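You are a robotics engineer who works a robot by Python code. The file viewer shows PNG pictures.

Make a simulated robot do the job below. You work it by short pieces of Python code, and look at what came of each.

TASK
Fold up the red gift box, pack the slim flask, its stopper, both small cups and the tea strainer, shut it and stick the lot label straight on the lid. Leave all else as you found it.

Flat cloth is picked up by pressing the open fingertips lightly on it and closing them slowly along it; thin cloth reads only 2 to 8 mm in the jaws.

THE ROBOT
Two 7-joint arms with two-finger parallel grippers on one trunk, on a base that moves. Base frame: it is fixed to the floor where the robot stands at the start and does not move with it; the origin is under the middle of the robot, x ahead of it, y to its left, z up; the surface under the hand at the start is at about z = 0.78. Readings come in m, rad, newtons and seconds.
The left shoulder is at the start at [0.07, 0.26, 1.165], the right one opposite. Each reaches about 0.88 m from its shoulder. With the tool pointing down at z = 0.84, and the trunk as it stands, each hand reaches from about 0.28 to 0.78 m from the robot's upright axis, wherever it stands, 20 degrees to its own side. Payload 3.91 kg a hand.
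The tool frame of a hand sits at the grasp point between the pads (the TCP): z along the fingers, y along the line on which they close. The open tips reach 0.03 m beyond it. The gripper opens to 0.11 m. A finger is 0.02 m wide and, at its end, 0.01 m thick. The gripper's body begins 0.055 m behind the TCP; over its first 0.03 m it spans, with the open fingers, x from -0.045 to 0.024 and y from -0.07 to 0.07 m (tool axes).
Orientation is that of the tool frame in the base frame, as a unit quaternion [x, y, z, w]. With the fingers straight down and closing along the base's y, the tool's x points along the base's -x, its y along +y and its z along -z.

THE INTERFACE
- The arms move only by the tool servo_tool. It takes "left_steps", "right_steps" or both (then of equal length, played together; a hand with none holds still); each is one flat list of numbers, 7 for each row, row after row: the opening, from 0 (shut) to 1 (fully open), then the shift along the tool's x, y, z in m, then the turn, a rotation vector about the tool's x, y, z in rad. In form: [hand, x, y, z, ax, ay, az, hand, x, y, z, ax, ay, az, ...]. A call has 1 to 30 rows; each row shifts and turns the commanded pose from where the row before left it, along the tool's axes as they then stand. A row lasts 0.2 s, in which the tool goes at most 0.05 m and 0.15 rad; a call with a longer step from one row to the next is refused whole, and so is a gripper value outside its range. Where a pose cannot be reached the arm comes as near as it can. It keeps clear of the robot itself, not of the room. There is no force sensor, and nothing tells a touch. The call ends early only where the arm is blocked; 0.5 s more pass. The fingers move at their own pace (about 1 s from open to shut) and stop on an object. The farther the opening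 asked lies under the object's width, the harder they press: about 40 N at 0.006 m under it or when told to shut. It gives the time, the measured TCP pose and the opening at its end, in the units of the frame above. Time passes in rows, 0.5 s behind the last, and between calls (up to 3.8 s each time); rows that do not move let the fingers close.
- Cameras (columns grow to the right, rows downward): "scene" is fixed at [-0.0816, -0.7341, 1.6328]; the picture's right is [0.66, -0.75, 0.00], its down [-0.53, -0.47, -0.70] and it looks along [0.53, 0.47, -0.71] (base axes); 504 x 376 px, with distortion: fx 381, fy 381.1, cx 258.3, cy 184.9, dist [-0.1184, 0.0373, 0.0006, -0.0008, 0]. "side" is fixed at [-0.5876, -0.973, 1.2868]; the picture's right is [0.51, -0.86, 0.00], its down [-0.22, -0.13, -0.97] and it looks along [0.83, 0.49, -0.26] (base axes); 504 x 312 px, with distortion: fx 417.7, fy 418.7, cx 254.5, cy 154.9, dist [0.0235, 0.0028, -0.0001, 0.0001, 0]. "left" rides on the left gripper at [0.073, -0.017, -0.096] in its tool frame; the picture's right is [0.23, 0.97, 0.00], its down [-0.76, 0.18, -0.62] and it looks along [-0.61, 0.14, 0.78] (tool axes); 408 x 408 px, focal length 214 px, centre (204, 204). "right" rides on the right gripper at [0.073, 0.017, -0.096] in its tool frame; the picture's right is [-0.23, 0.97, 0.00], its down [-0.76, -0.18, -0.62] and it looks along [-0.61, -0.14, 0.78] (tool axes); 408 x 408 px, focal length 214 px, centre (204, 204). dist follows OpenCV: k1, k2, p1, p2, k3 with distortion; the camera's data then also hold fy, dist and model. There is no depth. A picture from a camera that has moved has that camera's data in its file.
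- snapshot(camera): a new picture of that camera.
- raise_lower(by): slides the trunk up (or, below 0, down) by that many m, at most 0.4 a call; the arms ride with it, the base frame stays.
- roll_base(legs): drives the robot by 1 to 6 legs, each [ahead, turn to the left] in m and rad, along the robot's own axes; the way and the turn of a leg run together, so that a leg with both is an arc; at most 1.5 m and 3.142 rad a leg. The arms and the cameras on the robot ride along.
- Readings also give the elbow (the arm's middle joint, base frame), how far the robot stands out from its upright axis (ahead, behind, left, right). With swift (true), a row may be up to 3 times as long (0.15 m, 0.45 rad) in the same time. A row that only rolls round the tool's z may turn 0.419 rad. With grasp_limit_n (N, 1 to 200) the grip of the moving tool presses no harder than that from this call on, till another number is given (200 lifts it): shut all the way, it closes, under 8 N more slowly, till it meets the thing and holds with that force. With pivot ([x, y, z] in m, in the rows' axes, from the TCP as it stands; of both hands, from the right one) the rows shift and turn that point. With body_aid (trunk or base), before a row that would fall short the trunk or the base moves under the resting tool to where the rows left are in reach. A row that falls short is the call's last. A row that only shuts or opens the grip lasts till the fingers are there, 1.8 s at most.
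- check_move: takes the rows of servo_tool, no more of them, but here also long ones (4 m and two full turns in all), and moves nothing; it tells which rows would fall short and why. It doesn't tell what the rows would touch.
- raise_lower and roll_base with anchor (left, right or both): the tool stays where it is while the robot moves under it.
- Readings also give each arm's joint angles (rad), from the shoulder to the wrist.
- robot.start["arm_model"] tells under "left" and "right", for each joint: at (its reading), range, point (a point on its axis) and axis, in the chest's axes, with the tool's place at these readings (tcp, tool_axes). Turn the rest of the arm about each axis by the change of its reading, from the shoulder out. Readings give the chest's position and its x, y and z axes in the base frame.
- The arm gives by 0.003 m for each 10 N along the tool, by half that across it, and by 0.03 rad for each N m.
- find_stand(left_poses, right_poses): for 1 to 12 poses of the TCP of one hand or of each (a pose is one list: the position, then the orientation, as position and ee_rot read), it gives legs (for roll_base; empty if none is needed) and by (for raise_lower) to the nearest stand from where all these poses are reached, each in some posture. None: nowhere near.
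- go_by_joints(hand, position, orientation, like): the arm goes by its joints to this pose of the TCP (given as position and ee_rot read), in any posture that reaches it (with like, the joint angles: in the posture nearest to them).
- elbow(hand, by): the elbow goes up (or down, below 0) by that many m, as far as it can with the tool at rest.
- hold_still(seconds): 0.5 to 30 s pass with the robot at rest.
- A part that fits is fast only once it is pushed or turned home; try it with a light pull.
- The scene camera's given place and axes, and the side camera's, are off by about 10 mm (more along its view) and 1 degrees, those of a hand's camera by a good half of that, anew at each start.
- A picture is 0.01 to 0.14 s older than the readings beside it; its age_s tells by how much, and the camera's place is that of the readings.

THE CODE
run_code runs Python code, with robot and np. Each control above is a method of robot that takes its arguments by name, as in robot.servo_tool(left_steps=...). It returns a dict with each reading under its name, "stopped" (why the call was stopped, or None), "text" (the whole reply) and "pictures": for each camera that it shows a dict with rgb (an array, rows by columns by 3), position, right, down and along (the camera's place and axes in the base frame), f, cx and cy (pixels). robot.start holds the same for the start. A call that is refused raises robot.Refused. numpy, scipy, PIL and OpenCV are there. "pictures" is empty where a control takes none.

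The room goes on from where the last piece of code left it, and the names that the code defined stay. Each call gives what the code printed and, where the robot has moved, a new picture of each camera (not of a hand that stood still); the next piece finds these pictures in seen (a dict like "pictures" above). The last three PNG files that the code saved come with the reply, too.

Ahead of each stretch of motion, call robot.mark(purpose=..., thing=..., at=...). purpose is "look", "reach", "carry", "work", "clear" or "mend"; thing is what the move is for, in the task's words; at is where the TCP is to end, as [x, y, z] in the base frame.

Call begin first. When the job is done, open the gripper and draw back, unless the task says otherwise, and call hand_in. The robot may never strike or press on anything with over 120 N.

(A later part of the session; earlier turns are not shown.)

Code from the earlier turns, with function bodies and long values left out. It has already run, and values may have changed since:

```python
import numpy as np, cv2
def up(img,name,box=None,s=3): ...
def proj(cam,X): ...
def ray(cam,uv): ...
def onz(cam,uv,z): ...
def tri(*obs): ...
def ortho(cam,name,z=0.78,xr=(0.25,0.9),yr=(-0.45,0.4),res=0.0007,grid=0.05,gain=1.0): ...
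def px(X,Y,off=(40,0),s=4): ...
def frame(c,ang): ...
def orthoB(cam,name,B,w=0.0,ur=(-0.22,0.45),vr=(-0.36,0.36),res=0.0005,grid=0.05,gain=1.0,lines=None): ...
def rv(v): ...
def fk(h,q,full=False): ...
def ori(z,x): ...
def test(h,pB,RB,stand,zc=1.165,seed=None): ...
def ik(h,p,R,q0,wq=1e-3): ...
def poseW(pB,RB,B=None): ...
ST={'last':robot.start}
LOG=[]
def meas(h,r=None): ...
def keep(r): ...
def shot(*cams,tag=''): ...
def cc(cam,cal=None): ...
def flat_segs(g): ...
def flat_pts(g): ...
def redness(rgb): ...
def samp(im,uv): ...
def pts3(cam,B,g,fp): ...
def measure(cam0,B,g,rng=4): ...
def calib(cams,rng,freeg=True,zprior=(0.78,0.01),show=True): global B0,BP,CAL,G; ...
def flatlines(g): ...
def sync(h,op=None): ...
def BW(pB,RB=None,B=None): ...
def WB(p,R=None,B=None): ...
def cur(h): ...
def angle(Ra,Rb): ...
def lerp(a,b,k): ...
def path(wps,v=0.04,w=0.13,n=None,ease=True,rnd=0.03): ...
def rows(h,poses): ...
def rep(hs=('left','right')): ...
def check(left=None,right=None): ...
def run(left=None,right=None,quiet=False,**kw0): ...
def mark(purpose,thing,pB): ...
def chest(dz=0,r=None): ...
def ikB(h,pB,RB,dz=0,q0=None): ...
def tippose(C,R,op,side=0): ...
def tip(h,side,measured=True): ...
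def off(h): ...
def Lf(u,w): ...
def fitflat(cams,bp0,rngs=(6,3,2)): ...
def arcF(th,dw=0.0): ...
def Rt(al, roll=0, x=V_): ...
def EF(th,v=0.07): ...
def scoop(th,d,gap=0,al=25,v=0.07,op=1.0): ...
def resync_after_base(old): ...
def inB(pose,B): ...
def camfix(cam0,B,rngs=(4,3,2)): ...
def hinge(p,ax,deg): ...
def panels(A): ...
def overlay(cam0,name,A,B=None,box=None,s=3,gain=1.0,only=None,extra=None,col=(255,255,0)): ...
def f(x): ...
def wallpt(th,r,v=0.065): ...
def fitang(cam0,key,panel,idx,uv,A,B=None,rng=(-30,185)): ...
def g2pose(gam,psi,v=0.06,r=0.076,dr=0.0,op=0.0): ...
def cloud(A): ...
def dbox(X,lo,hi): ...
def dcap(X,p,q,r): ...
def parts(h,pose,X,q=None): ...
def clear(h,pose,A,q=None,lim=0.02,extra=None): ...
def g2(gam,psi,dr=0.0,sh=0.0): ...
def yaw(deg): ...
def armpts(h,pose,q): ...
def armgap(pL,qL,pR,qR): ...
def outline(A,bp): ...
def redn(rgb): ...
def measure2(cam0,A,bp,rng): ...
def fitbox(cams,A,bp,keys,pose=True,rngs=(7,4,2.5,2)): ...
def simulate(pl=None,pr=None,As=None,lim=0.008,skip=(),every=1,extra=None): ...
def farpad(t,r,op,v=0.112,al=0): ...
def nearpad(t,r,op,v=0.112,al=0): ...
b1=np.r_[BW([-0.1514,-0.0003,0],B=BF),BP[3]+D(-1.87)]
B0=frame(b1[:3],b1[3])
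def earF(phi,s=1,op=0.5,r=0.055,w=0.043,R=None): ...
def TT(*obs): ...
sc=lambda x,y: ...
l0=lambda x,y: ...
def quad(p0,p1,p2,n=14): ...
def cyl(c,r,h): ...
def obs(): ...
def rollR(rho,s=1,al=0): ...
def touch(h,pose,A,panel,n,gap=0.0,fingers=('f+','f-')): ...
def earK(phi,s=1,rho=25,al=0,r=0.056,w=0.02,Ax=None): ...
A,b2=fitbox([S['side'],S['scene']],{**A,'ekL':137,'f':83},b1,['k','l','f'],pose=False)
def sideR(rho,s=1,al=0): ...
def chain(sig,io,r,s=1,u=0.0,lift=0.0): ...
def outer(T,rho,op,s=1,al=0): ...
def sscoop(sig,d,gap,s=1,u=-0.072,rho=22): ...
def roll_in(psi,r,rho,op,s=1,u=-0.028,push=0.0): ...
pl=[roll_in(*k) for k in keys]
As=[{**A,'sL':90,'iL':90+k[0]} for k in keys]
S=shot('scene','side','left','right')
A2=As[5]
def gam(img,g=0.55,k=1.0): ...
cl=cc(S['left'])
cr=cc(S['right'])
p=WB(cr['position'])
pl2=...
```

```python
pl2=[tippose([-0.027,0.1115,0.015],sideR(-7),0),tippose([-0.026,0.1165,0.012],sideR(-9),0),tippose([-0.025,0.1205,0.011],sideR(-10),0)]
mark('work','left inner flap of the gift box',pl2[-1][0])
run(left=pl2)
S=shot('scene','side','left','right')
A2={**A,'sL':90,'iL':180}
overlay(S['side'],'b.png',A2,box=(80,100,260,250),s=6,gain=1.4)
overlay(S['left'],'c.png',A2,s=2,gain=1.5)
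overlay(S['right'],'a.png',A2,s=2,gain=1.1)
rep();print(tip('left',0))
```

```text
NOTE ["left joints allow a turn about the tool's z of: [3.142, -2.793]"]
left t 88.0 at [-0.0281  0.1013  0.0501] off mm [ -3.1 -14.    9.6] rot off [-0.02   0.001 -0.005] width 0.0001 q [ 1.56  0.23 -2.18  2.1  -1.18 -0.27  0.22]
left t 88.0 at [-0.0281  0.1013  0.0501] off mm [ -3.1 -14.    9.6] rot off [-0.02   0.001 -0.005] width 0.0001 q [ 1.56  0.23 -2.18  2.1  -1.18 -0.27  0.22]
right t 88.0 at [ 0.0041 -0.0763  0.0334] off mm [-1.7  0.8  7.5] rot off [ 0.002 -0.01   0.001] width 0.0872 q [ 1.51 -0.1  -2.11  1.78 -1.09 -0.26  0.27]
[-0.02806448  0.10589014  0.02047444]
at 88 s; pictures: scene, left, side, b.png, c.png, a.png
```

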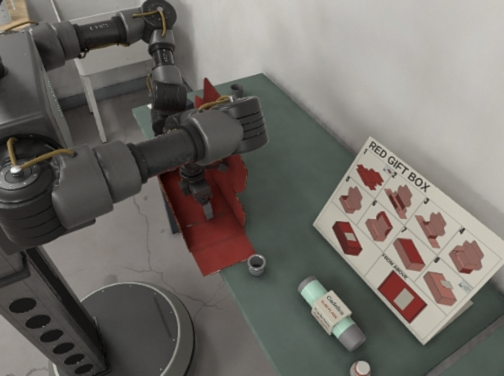

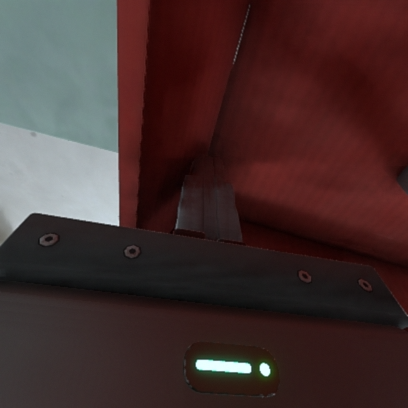

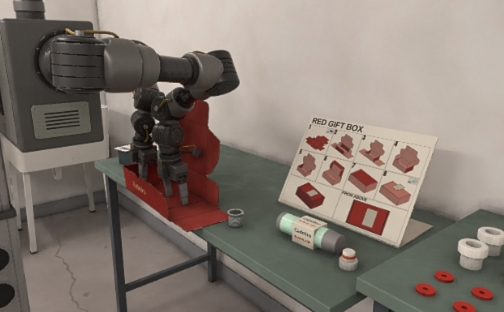

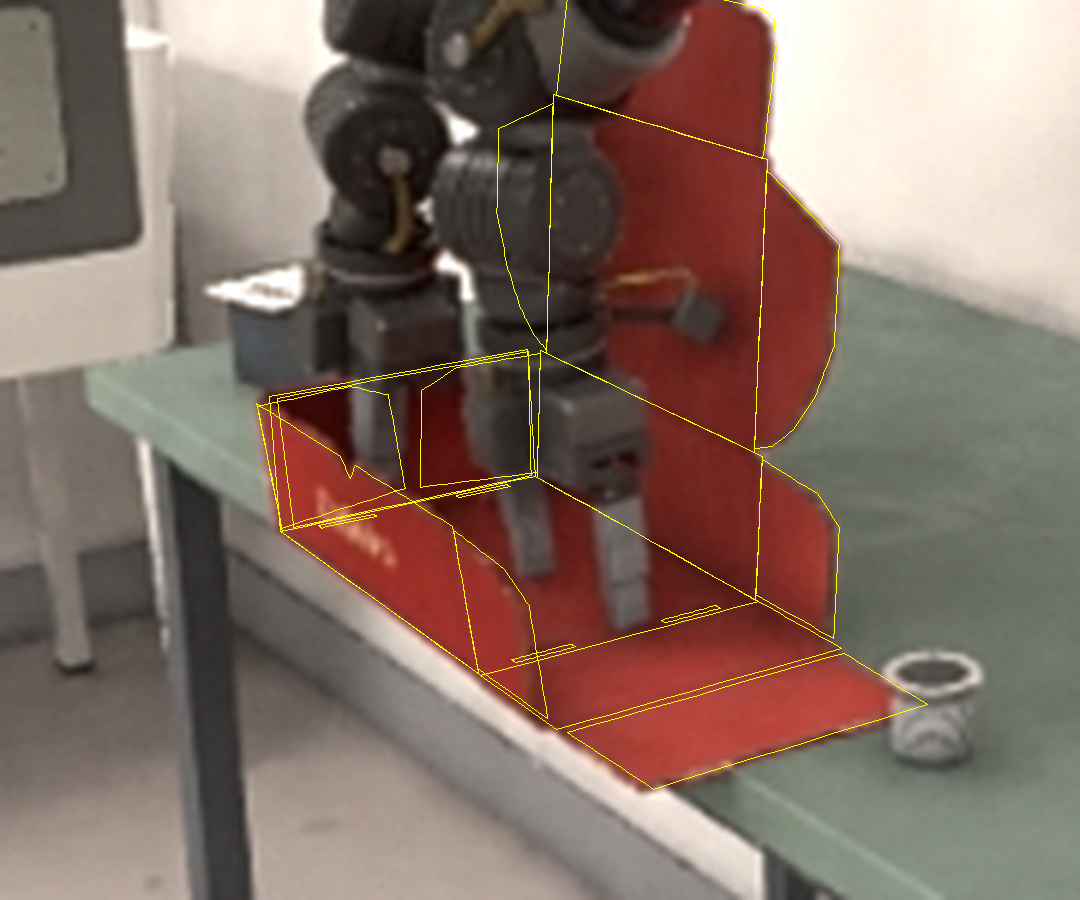

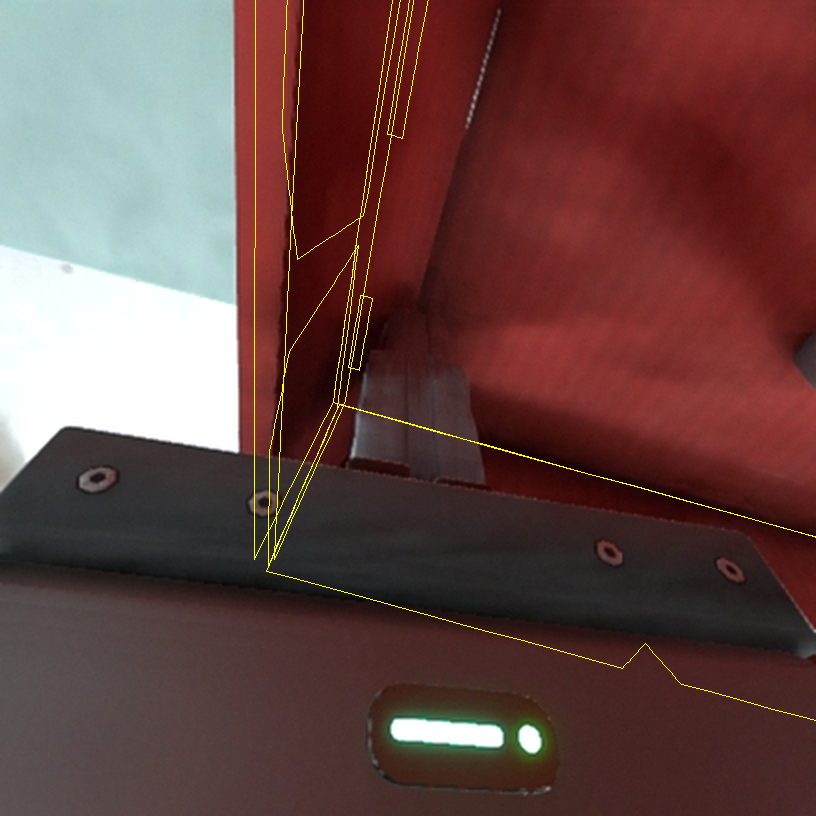

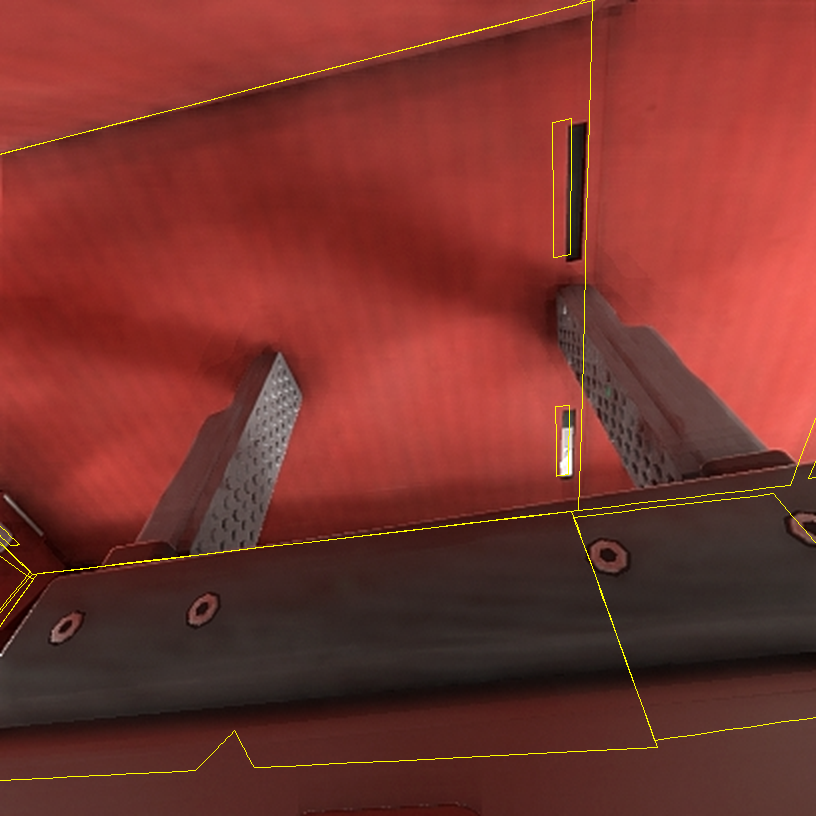

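```python
prev={c['name']:c for c in LOG[-8:-4]};now={c['name']:c for c in LOG[-4:]}
print([c['name'] for c in LOG[-8:]])
for nm,SS in(('prev',prev),('now',now)):
    Ax,bx=fitbox([SS['side'],SS['scene']],{**A,'sL':90,'iL':165},b1,['f','k'],pose=True,rngs=(4,2.5,2))
    cl=cc(SS['left']);p=WB(cl['position']);print(nm,'cam',np.round(p,4))
a=np.hstack([gam(prev['side']['rgb'][110:240,100:260],0.7),gam(now['side']['rgb'][110:240,100:260],0.7)]);up(a,'a.png',s=5)
a=np.hstack([gam(prev['left']['rgb'][0:260,100:300]),gam(now['left']['rgb'][0:260,100:300])]);up(a,'b.png',s=4)
a=np.hstack([gam(prev['right']['rgb'][220:320,0:80],0.7),gam(now['right']['rgb'][220:320,0:80],0.7)]);up(a,'c.png',s=9)
print(ST['last']['text'])
```

```text
['scene', 'side', 'left', 'right', 'scene', 'side', 'left', 'right']
fit [('side', 163), ('scene', 137)] at [-0.1528 -0.0003] turn -1.74 {'f': '84.7+-0.8', 'k': '84.5+-0.1'}
prev cam [0.0435 0.1103 0.152 ]
fit [('side', 164), ('scene', 134)] at [-0.1531  0.0012] turn -2.25 {'f': '84.5+-0.8', 'k': '84.5+-0.1'}
now cam [0.0445 0.102  0.1514]
time_s: 88.0
left_position: [0.4003, 0.0646, 0.8301]
left_ee_rot: [0.98, -0.185, 0.014, -0.076]
left_width: 0.0001
left_joint angles: [1.562, 0.232, -2.185, 2.096, -1.178, -0.269, 0.223]
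left_elbow: [0.5169, 0.1846, 1.2141]
right_position: [0.3664, -0.1126, 0.8134]
right_ee_rot: [0.986, -0.161, 0.048, 0.007]
right_width: 0.0872
right_joint angles: [1.51, -0.099, -2.11, 1.78, -1.086, -0.257, 0.271]
right_elbow: [0.3441, -0.3071, 1.1939]
left joints allow a turn about the tool's z of: [3.142, -2.793]
trunk travel left (down, up): [-0.734, 0.206]
robot x, y, heading: [-0.0119, 0.0271, -0.338]
stands out: [0.51, 0.284, 0.395, 0.326]
chest position: [-0.0151, 0.025, 1.2337]
chest axes: [[0.9423, -0.3348, 0.003], [0.3348, 0.9423, 0.0031], [-0.0039, -0.0019, 1.0]]
at 88 s; pictures: a.png, b.png, c.png
```

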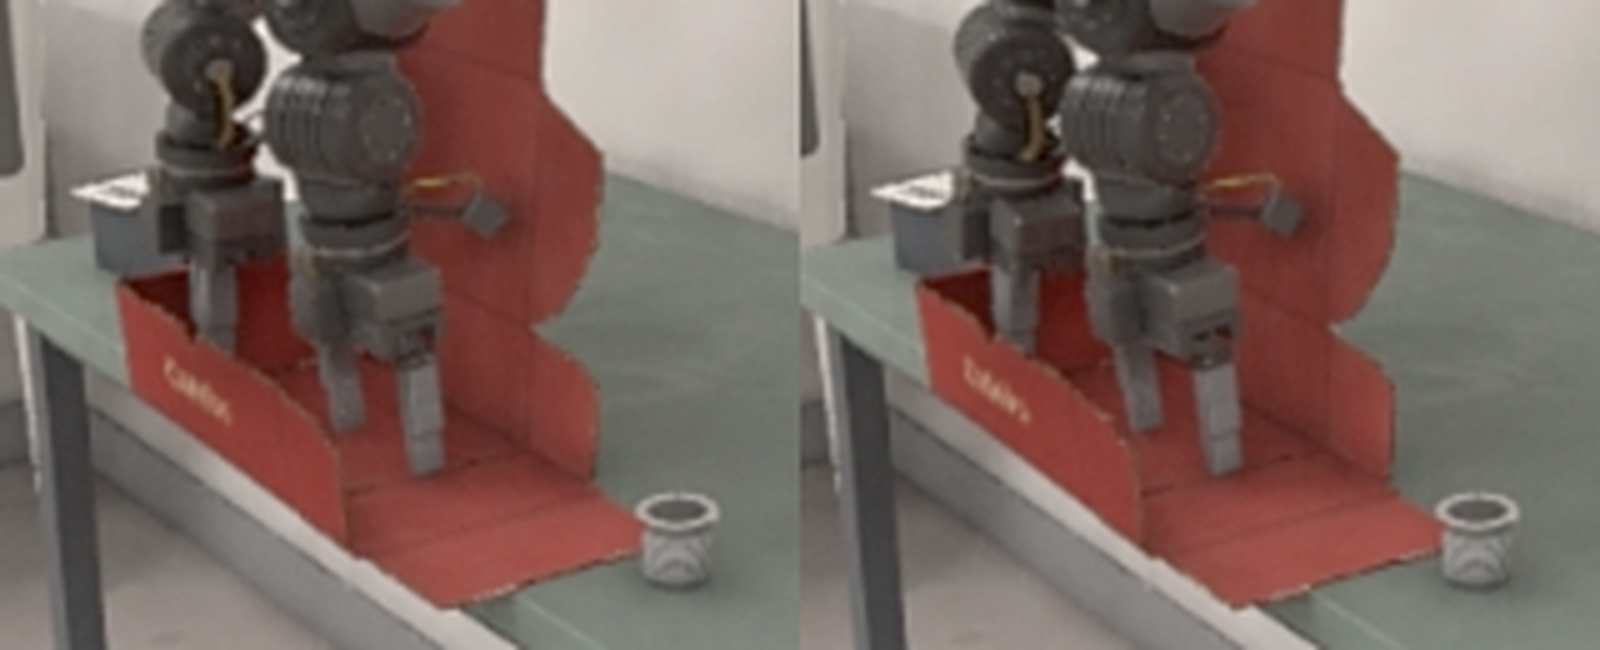

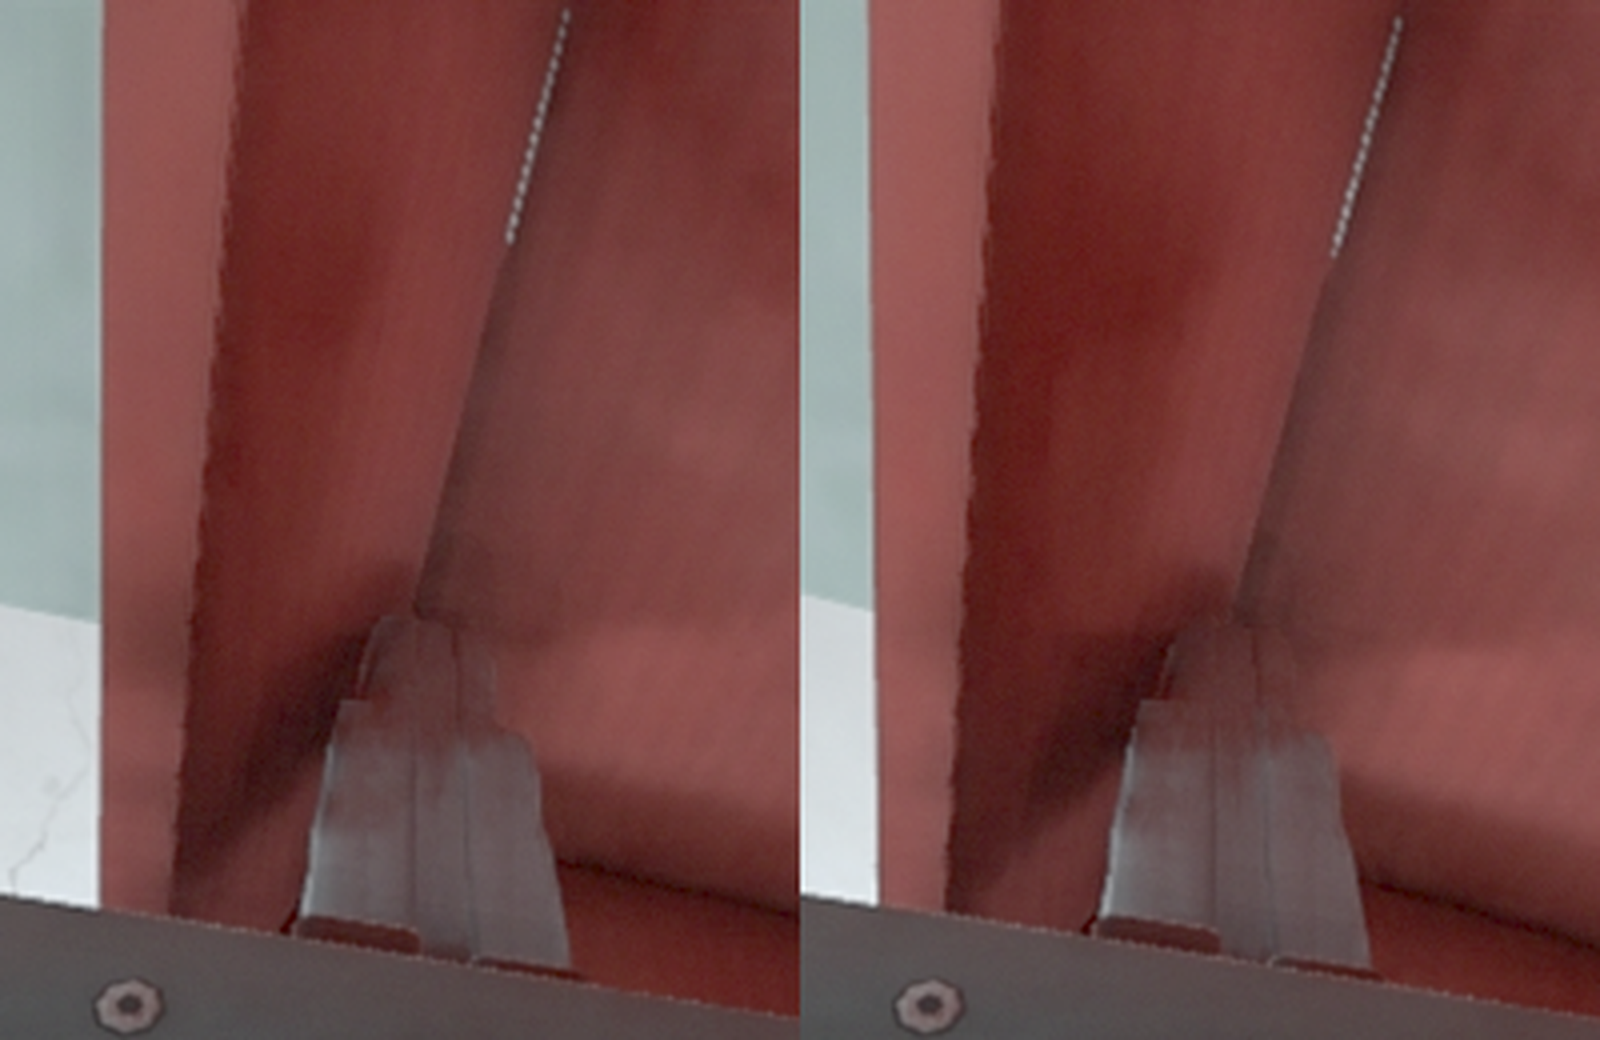

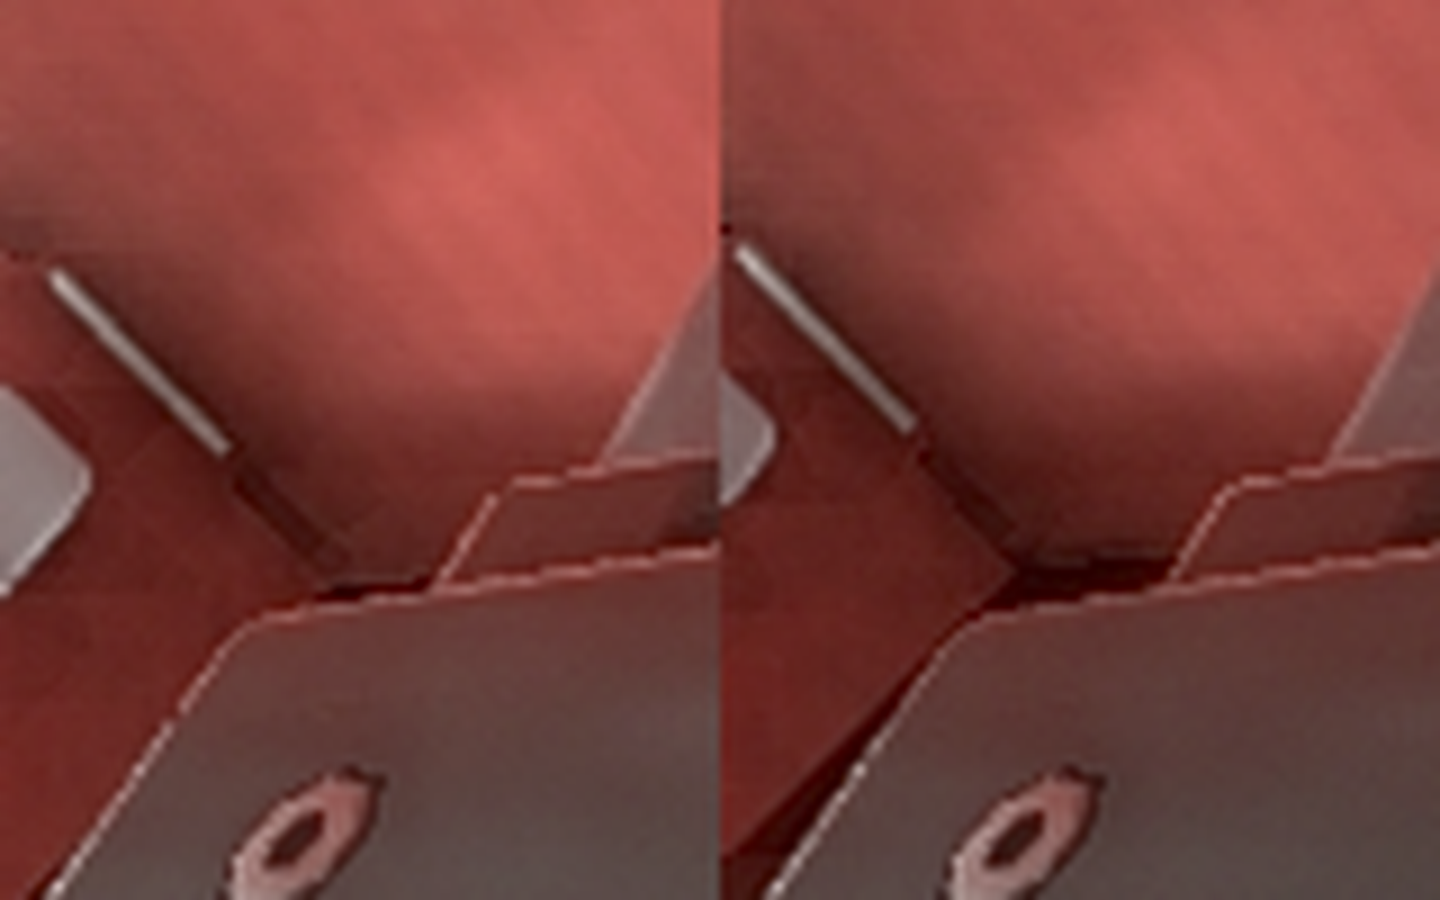

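```python
pl2=[tippose([-0.027,0.117,0.019],sideR(-10),0),tippose([-0.027,0.117,0.024],sideR(-10),0)]
mark('work','left inner flap of the gift box',pl2[-1][0])
run(left=pl2)
S=shot('scene','side','left','right')
rep();print(tip('left',0))
def tabs(S):
    cl=cc(S['left']);im=S['left']['rgb'].astype(float);m=(im[...,1]>0.62*im[...,0])&(im[...,1]>45);m[140:]=0;m[:,:170]=0;m[:,300:]=0
    ys,xs=np.nonzero(m);p=WB(cl['position'])
    if len(xs):
        d=B0[1].T@ray(cl,(xs.mean()+.5,ys.mean()+.5));print('tab at',np.round(p+d*(0.002-p[2])/d[2],4),len(xs))
for q in(prev,now,S): tabs(q)
a=np.hstack([gam(now['left']['rgb'][0:260,100:300]),gam(S['left']['rgb'][0:260,100:300])]);up(a,'b.png',s=4)
a=np.hstack([gam(now['right']['rgb'][220:320,0:80],0.7),gam(S['right']['rgb'][220:320,0:80],0.7)]);up(a,'c.png',s=9)
Ax,bx=fitbox([S['side'],S['scene']],{**A,'sL':90,'iL':165},b1,['f','k'],pose=True,rngs=(4,2.5,2))
```

```text
NOTE ["left joints allow a turn about the tool's z of: [3.316, -2.793]"]
left t 88.7 at [-0.0284  0.1085  0.0521] off mm [-1.4 -3.3 -1.4] rot off [-0.015 -0.003 -0.003] width 0.0001 q [ 1.57  0.23 -2.18  2.11 -1.19 -0.27  0.24]
left t 88.7 at [-0.0284  0.1085  0.0521] off mm [-1.4 -3.3 -1.4] rot off [-0.015 -0.003 -0.003] width 0.0001 q [ 1.57  0.23 -2.18  2.11 -1.19 -0.27  0.24]
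right t 88.7 at [ 0.0028 -0.0749  0.0345] off mm [-3.   2.1  8.6] rot off [ 0.    -0.002  0.   ] width 0.0881 q [ 1.51 -0.1  -2.11  1.79 -1.09 -0.25  0.27]
[-0.02831036  0.11329401  0.02249651]
tab at [0.0432 0.1047 0.002 ] 43
tab at [0.0441 0.1055 0.002 ] 56
tab at [0.0454 0.1158 0.002 ] 50
fit [('side', 163), ('scene', 135)] at [-0.1527  0.0063] turn -2.78 {'f': '84.3+-0.8', 'k': '84.2+-0.1'}
at 89 s; pictures: scene, left, side, b.png, c.png
```

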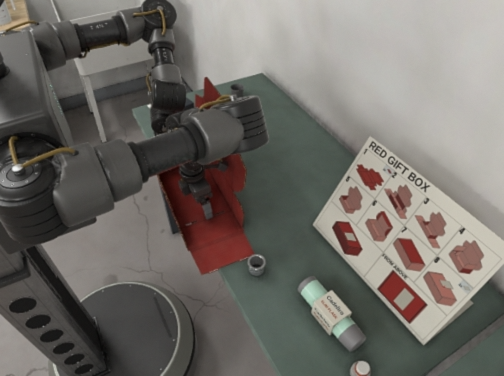

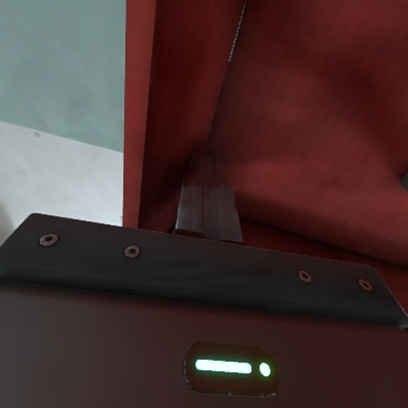

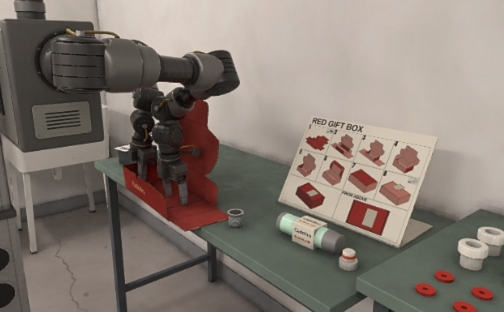

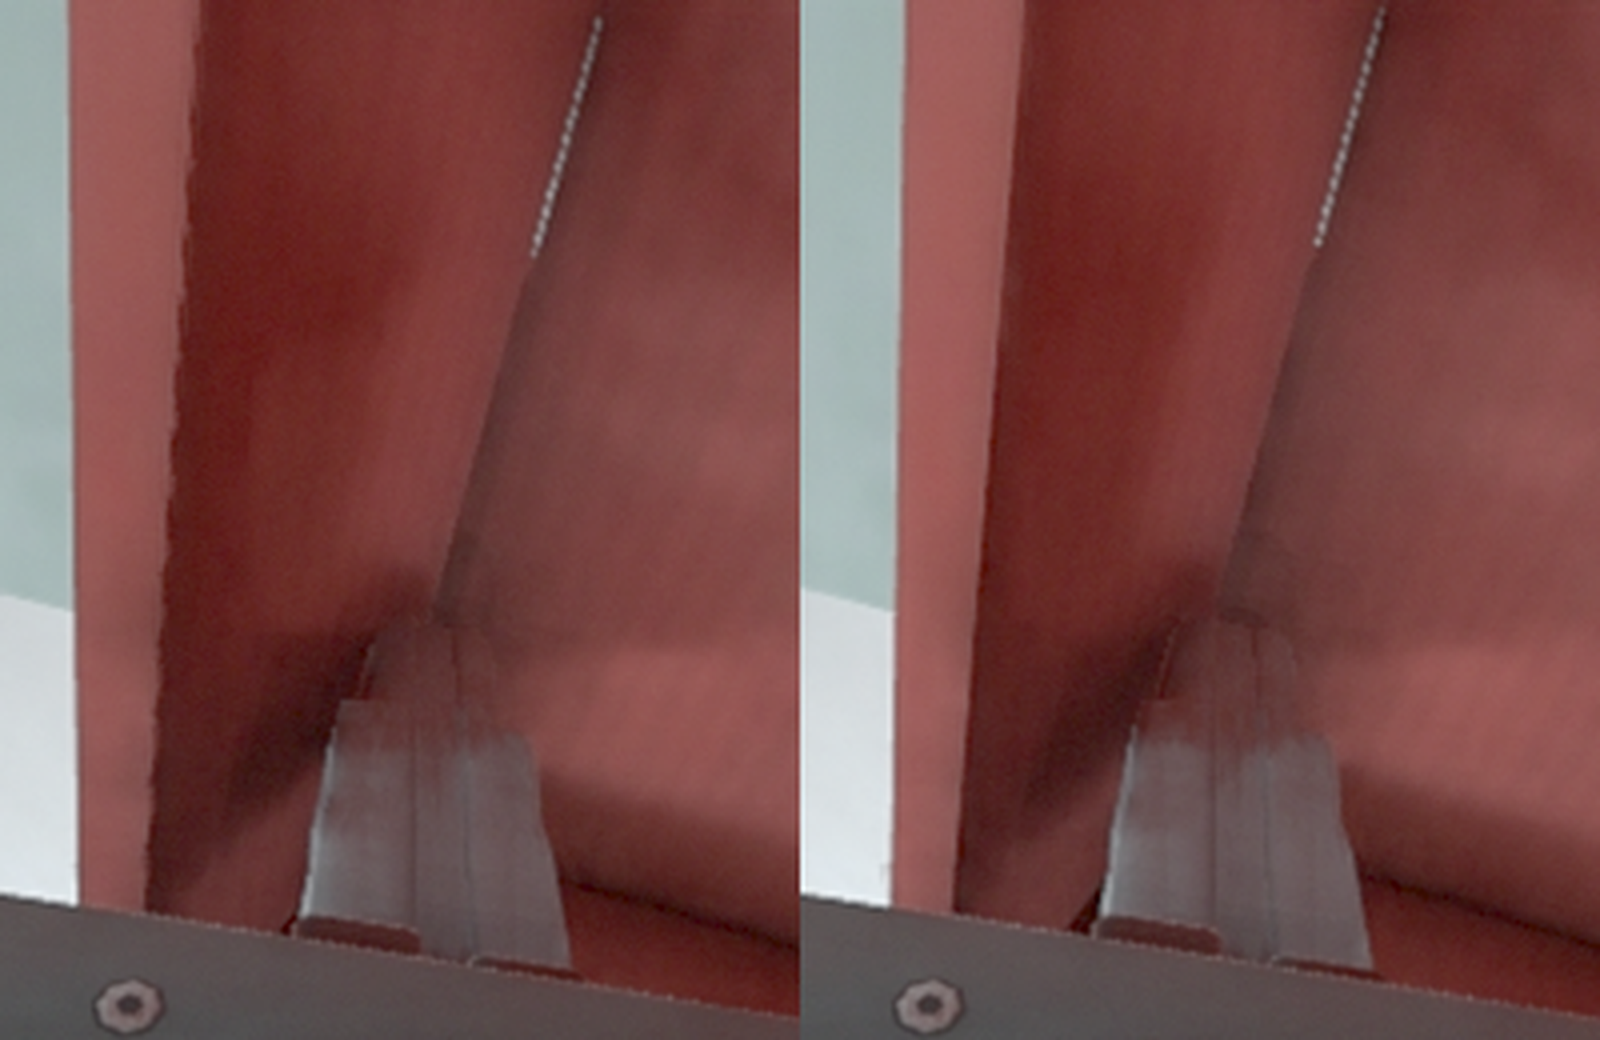

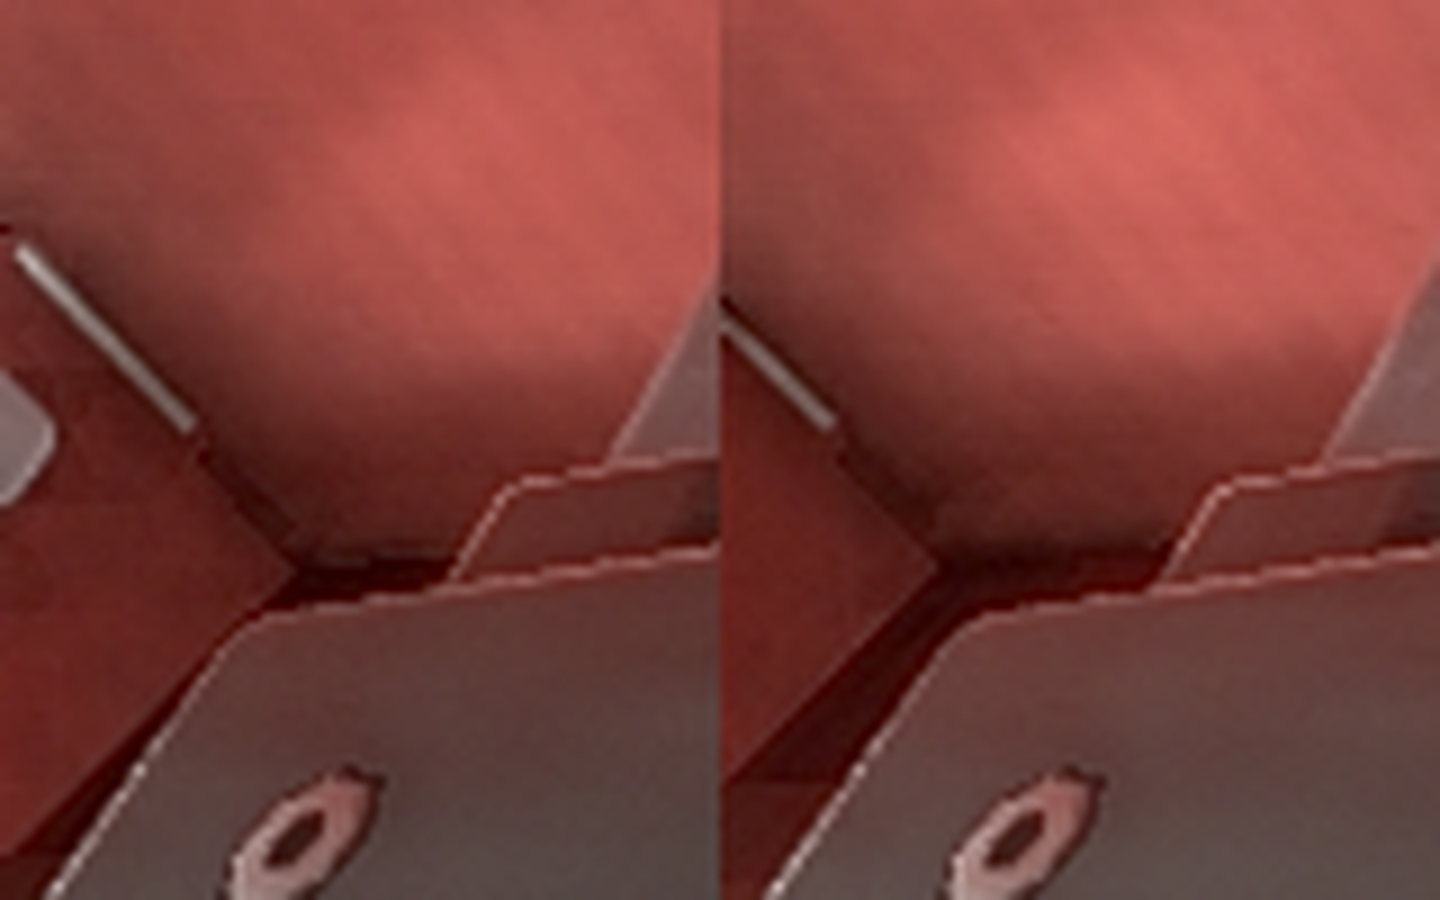

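```python
c=cur('right');pr=[(c[0]+[0,0.001,-0.0065],c[1],c[2])]
pl2=[tippose([-0.027,0.1175,0.024],sideR(-11),0),tippose([-0.027,0.122,0.025],sideR(-12),0),tippose([-0.027,0.1265,0.026],sideR(-13),0),tippose([-0.027,0.130,0.026],sideR(-13),0)]
simulate(pl2,pr,{**A,'sL':90,'iL':170},lim=-1)
mark('work','left inner flap of the gift box',pl2[-1][0])
now=S
run(left=pl2,right=pr)
S=shot('scene','side','left','right')
print(tip('left',0));tabs(S)
a=np.hstack([gam(now['left']['rgb'][0:260,100:300]),gam(S['left']['rgb'][0:260,100:300])]);up(a,'b.png',s=4)
a=np.hstack([gam(now['right']['rgb'][220:320,0:80],0.7),gam(S['right']['rgb'][220:320,0:80],0.7)]);up(a,'c.png',s=9)
Ax,bx=fitbox([S['side'],S['scene']],{**A,'sL':90,'iL':165},bx,['f','k'],pose=True,rngs=(4,2.5,2))
```

```text
0 gap 0.021  l [-0.027  0.112  0.053] [] r [ 0.006 -0.076  0.019] []
1 gap 0.021  l [-0.027  0.116  0.054] []
2 gap 0.020  l [-0.027  0.12   0.055] []
3 gap 0.024  l [-0.027  0.123  0.055] []
NOTE ["left joints allow a turn about the tool's z of: [3.316, -2.618]", "right joints allow a turn about the tool's z of: [2.793, -3.316]"]
left t 90.0 at [-0.0292  0.1165  0.056 ] off mm [-2.2 -6.8  0.8] rot off [-0.02  -0.005  0.002] width 0.0001 q [ 1.58  0.22 -2.2   2.12 -1.23 -0.26  0.27]
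right t 90.0 at [ 0.0029 -0.0746  0.0334] off mm [-2.9  1.5 14. ] rot off [0. 0. 0.] width 0.088 q [ 1.51 -0.1  -2.11  1.78 -1.09 -0.25  0.27]
[-0.02909392  0.12262963  0.02665493]
tab at [0.0458 0.1267 0.002 ] 31
fit [('side', 161), ('scene', 129)] at [-0.1516  0.0069] turn -3.00 {'f': '82.7+-0.4', 'k': '84.2+-0.1'}
at 90 s; pictures: scene, left, side, b.png, c.png
```

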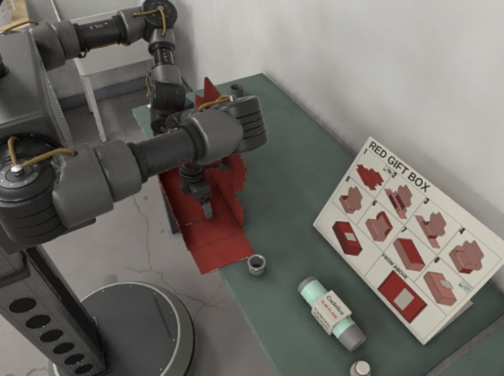

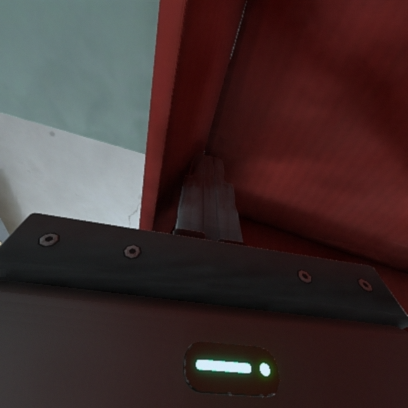

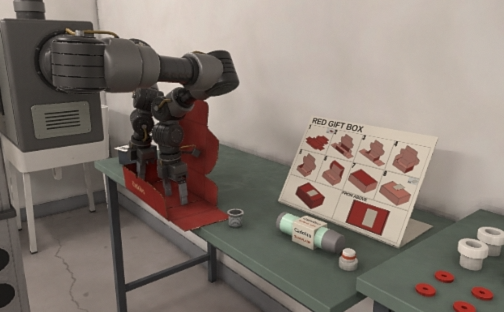

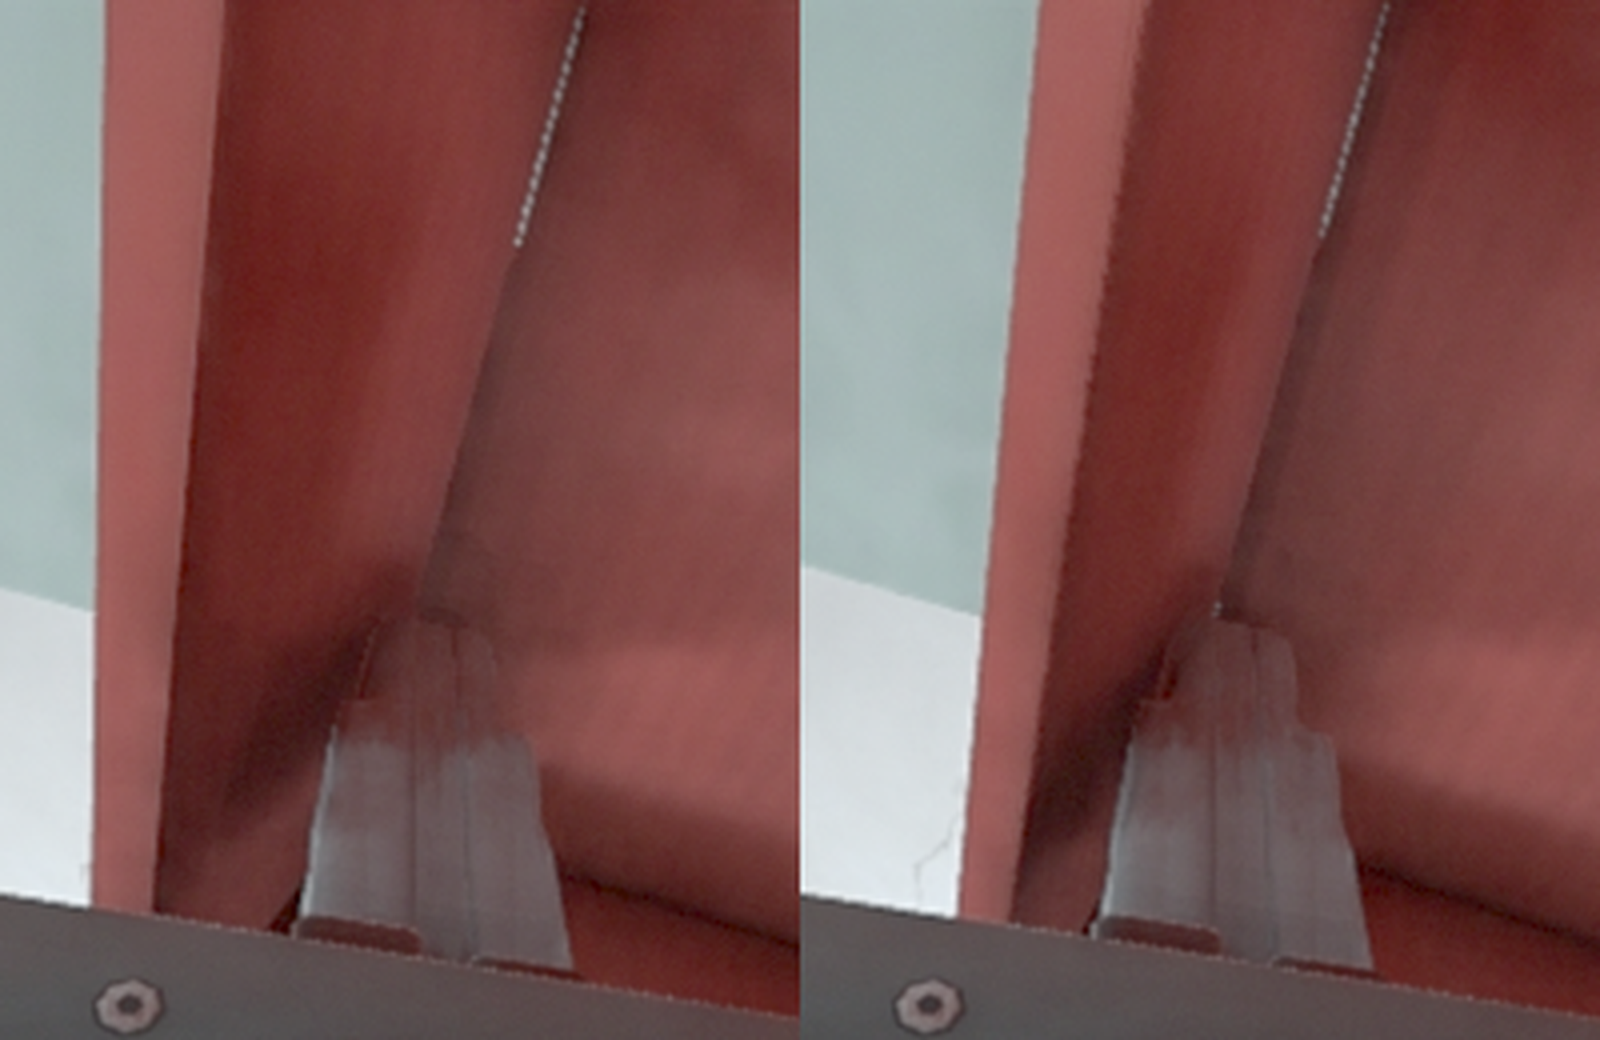

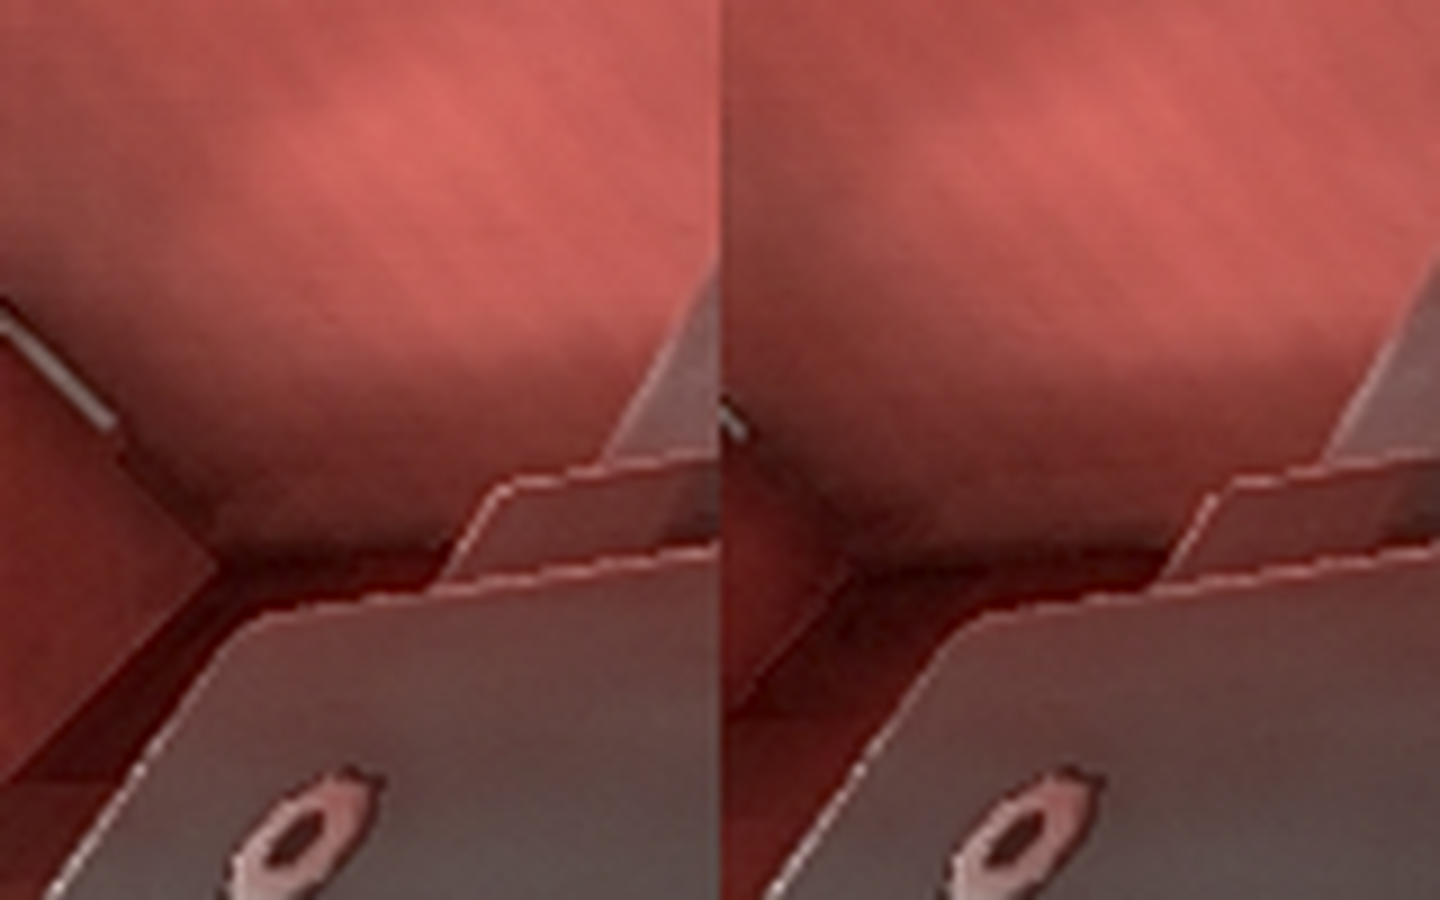

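```python
def spine(S,B):
    cl=cc(S['left']);p=WB(cl['position'],B=B);im=S['left']['rgb'].astype(float);out=[]
    for row in(20,100,180):
        r=im[row-2:row+3].mean(0);red=r[:,0]-r[:,1];x0=np.argmax(red>15);g=np.diff(r[:,0]);x1=x0+6+np.argmin(g[x0+6:x0+45])+1
        o=[]
        for x in(x0,x1):
            d=B[1].T@ray(cl,(x,row+.5));o.append(round(float((p+d*(0.0845-p[2])/d[2])[1]),4))
        out.append(o)
    m=(im[...,1]>0.62*im[...,0])&(im[...,1]>45);m[140:]=0;m[:,:200]=0;m[:,300:]=0;ys,xs=np.nonzero(m)
    if len(xs): d=B[1].T@ray(cl,(xs.mean()+.5,ys.mean()+.5));out.append(np.round(p+d*(0.002-p[2])/d[2],4))
    print('spine outer/inner, tab',out)
spine(S,frame(bx[:3],bx[3]))
pl2=[tippose([-0.027,0.1335,0.0275],sideR(-13.5),0),tippose([-0.027,0.1365,0.028],sideR(-14),0)]
mark('work','left inner flap of the gift box',pl2[-1][0])
now=S
run(left=pl2)
S=shot('scene','side','left','right')
print(tip('left',0))
a=np.hstack([gam(now['left']['rgb'][0:260,100:300]),gam(S['left']['rgb'][0:260,100:300])]);up(a,'b.png',s=4)
Ax,bx=fitbox([S['side'],S['scene']],{**A,'sL':90,'iL':175},bx,['f','k'],pose=True,rngs=(4,2.5,2))
spine(S,frame(bx[:3],bx[3]))
```

```text
spine outer/inner, tab [[0.1344, 0.1272], [0.1346, 0.1276], [0.1345, 0.1277], array([0.0439, 0.1203, 0.002 ])]
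NOTE ["left joints allow a turn about the tool's z of: [3.316, -2.618]"]
left t 90.6 at [-0.029   0.1209  0.0571] off mm [-2.  -8.4  0. ] rot off [-0.025 -0.004 -0.003] width 0.0001 q [ 1.58  0.22 -2.2   2.12 -1.23 -0.25  0.27]
[-0.02884726  0.12736765  0.02783235]
fit [('side', 158), ('scene', 127)] at [-0.1518  0.0074] turn -2.97 {'f': '83.0+-0.4', 'k': '84.3+-0.1'}
spine outer/inner, tab [[0.1334, 0.1261], [0.1335, 0.1266], [0.1336, 0.1264], array([0.0416, 0.1258, 0.002 ])]
at 91 s; pictures: scene, left, side, b.png
```

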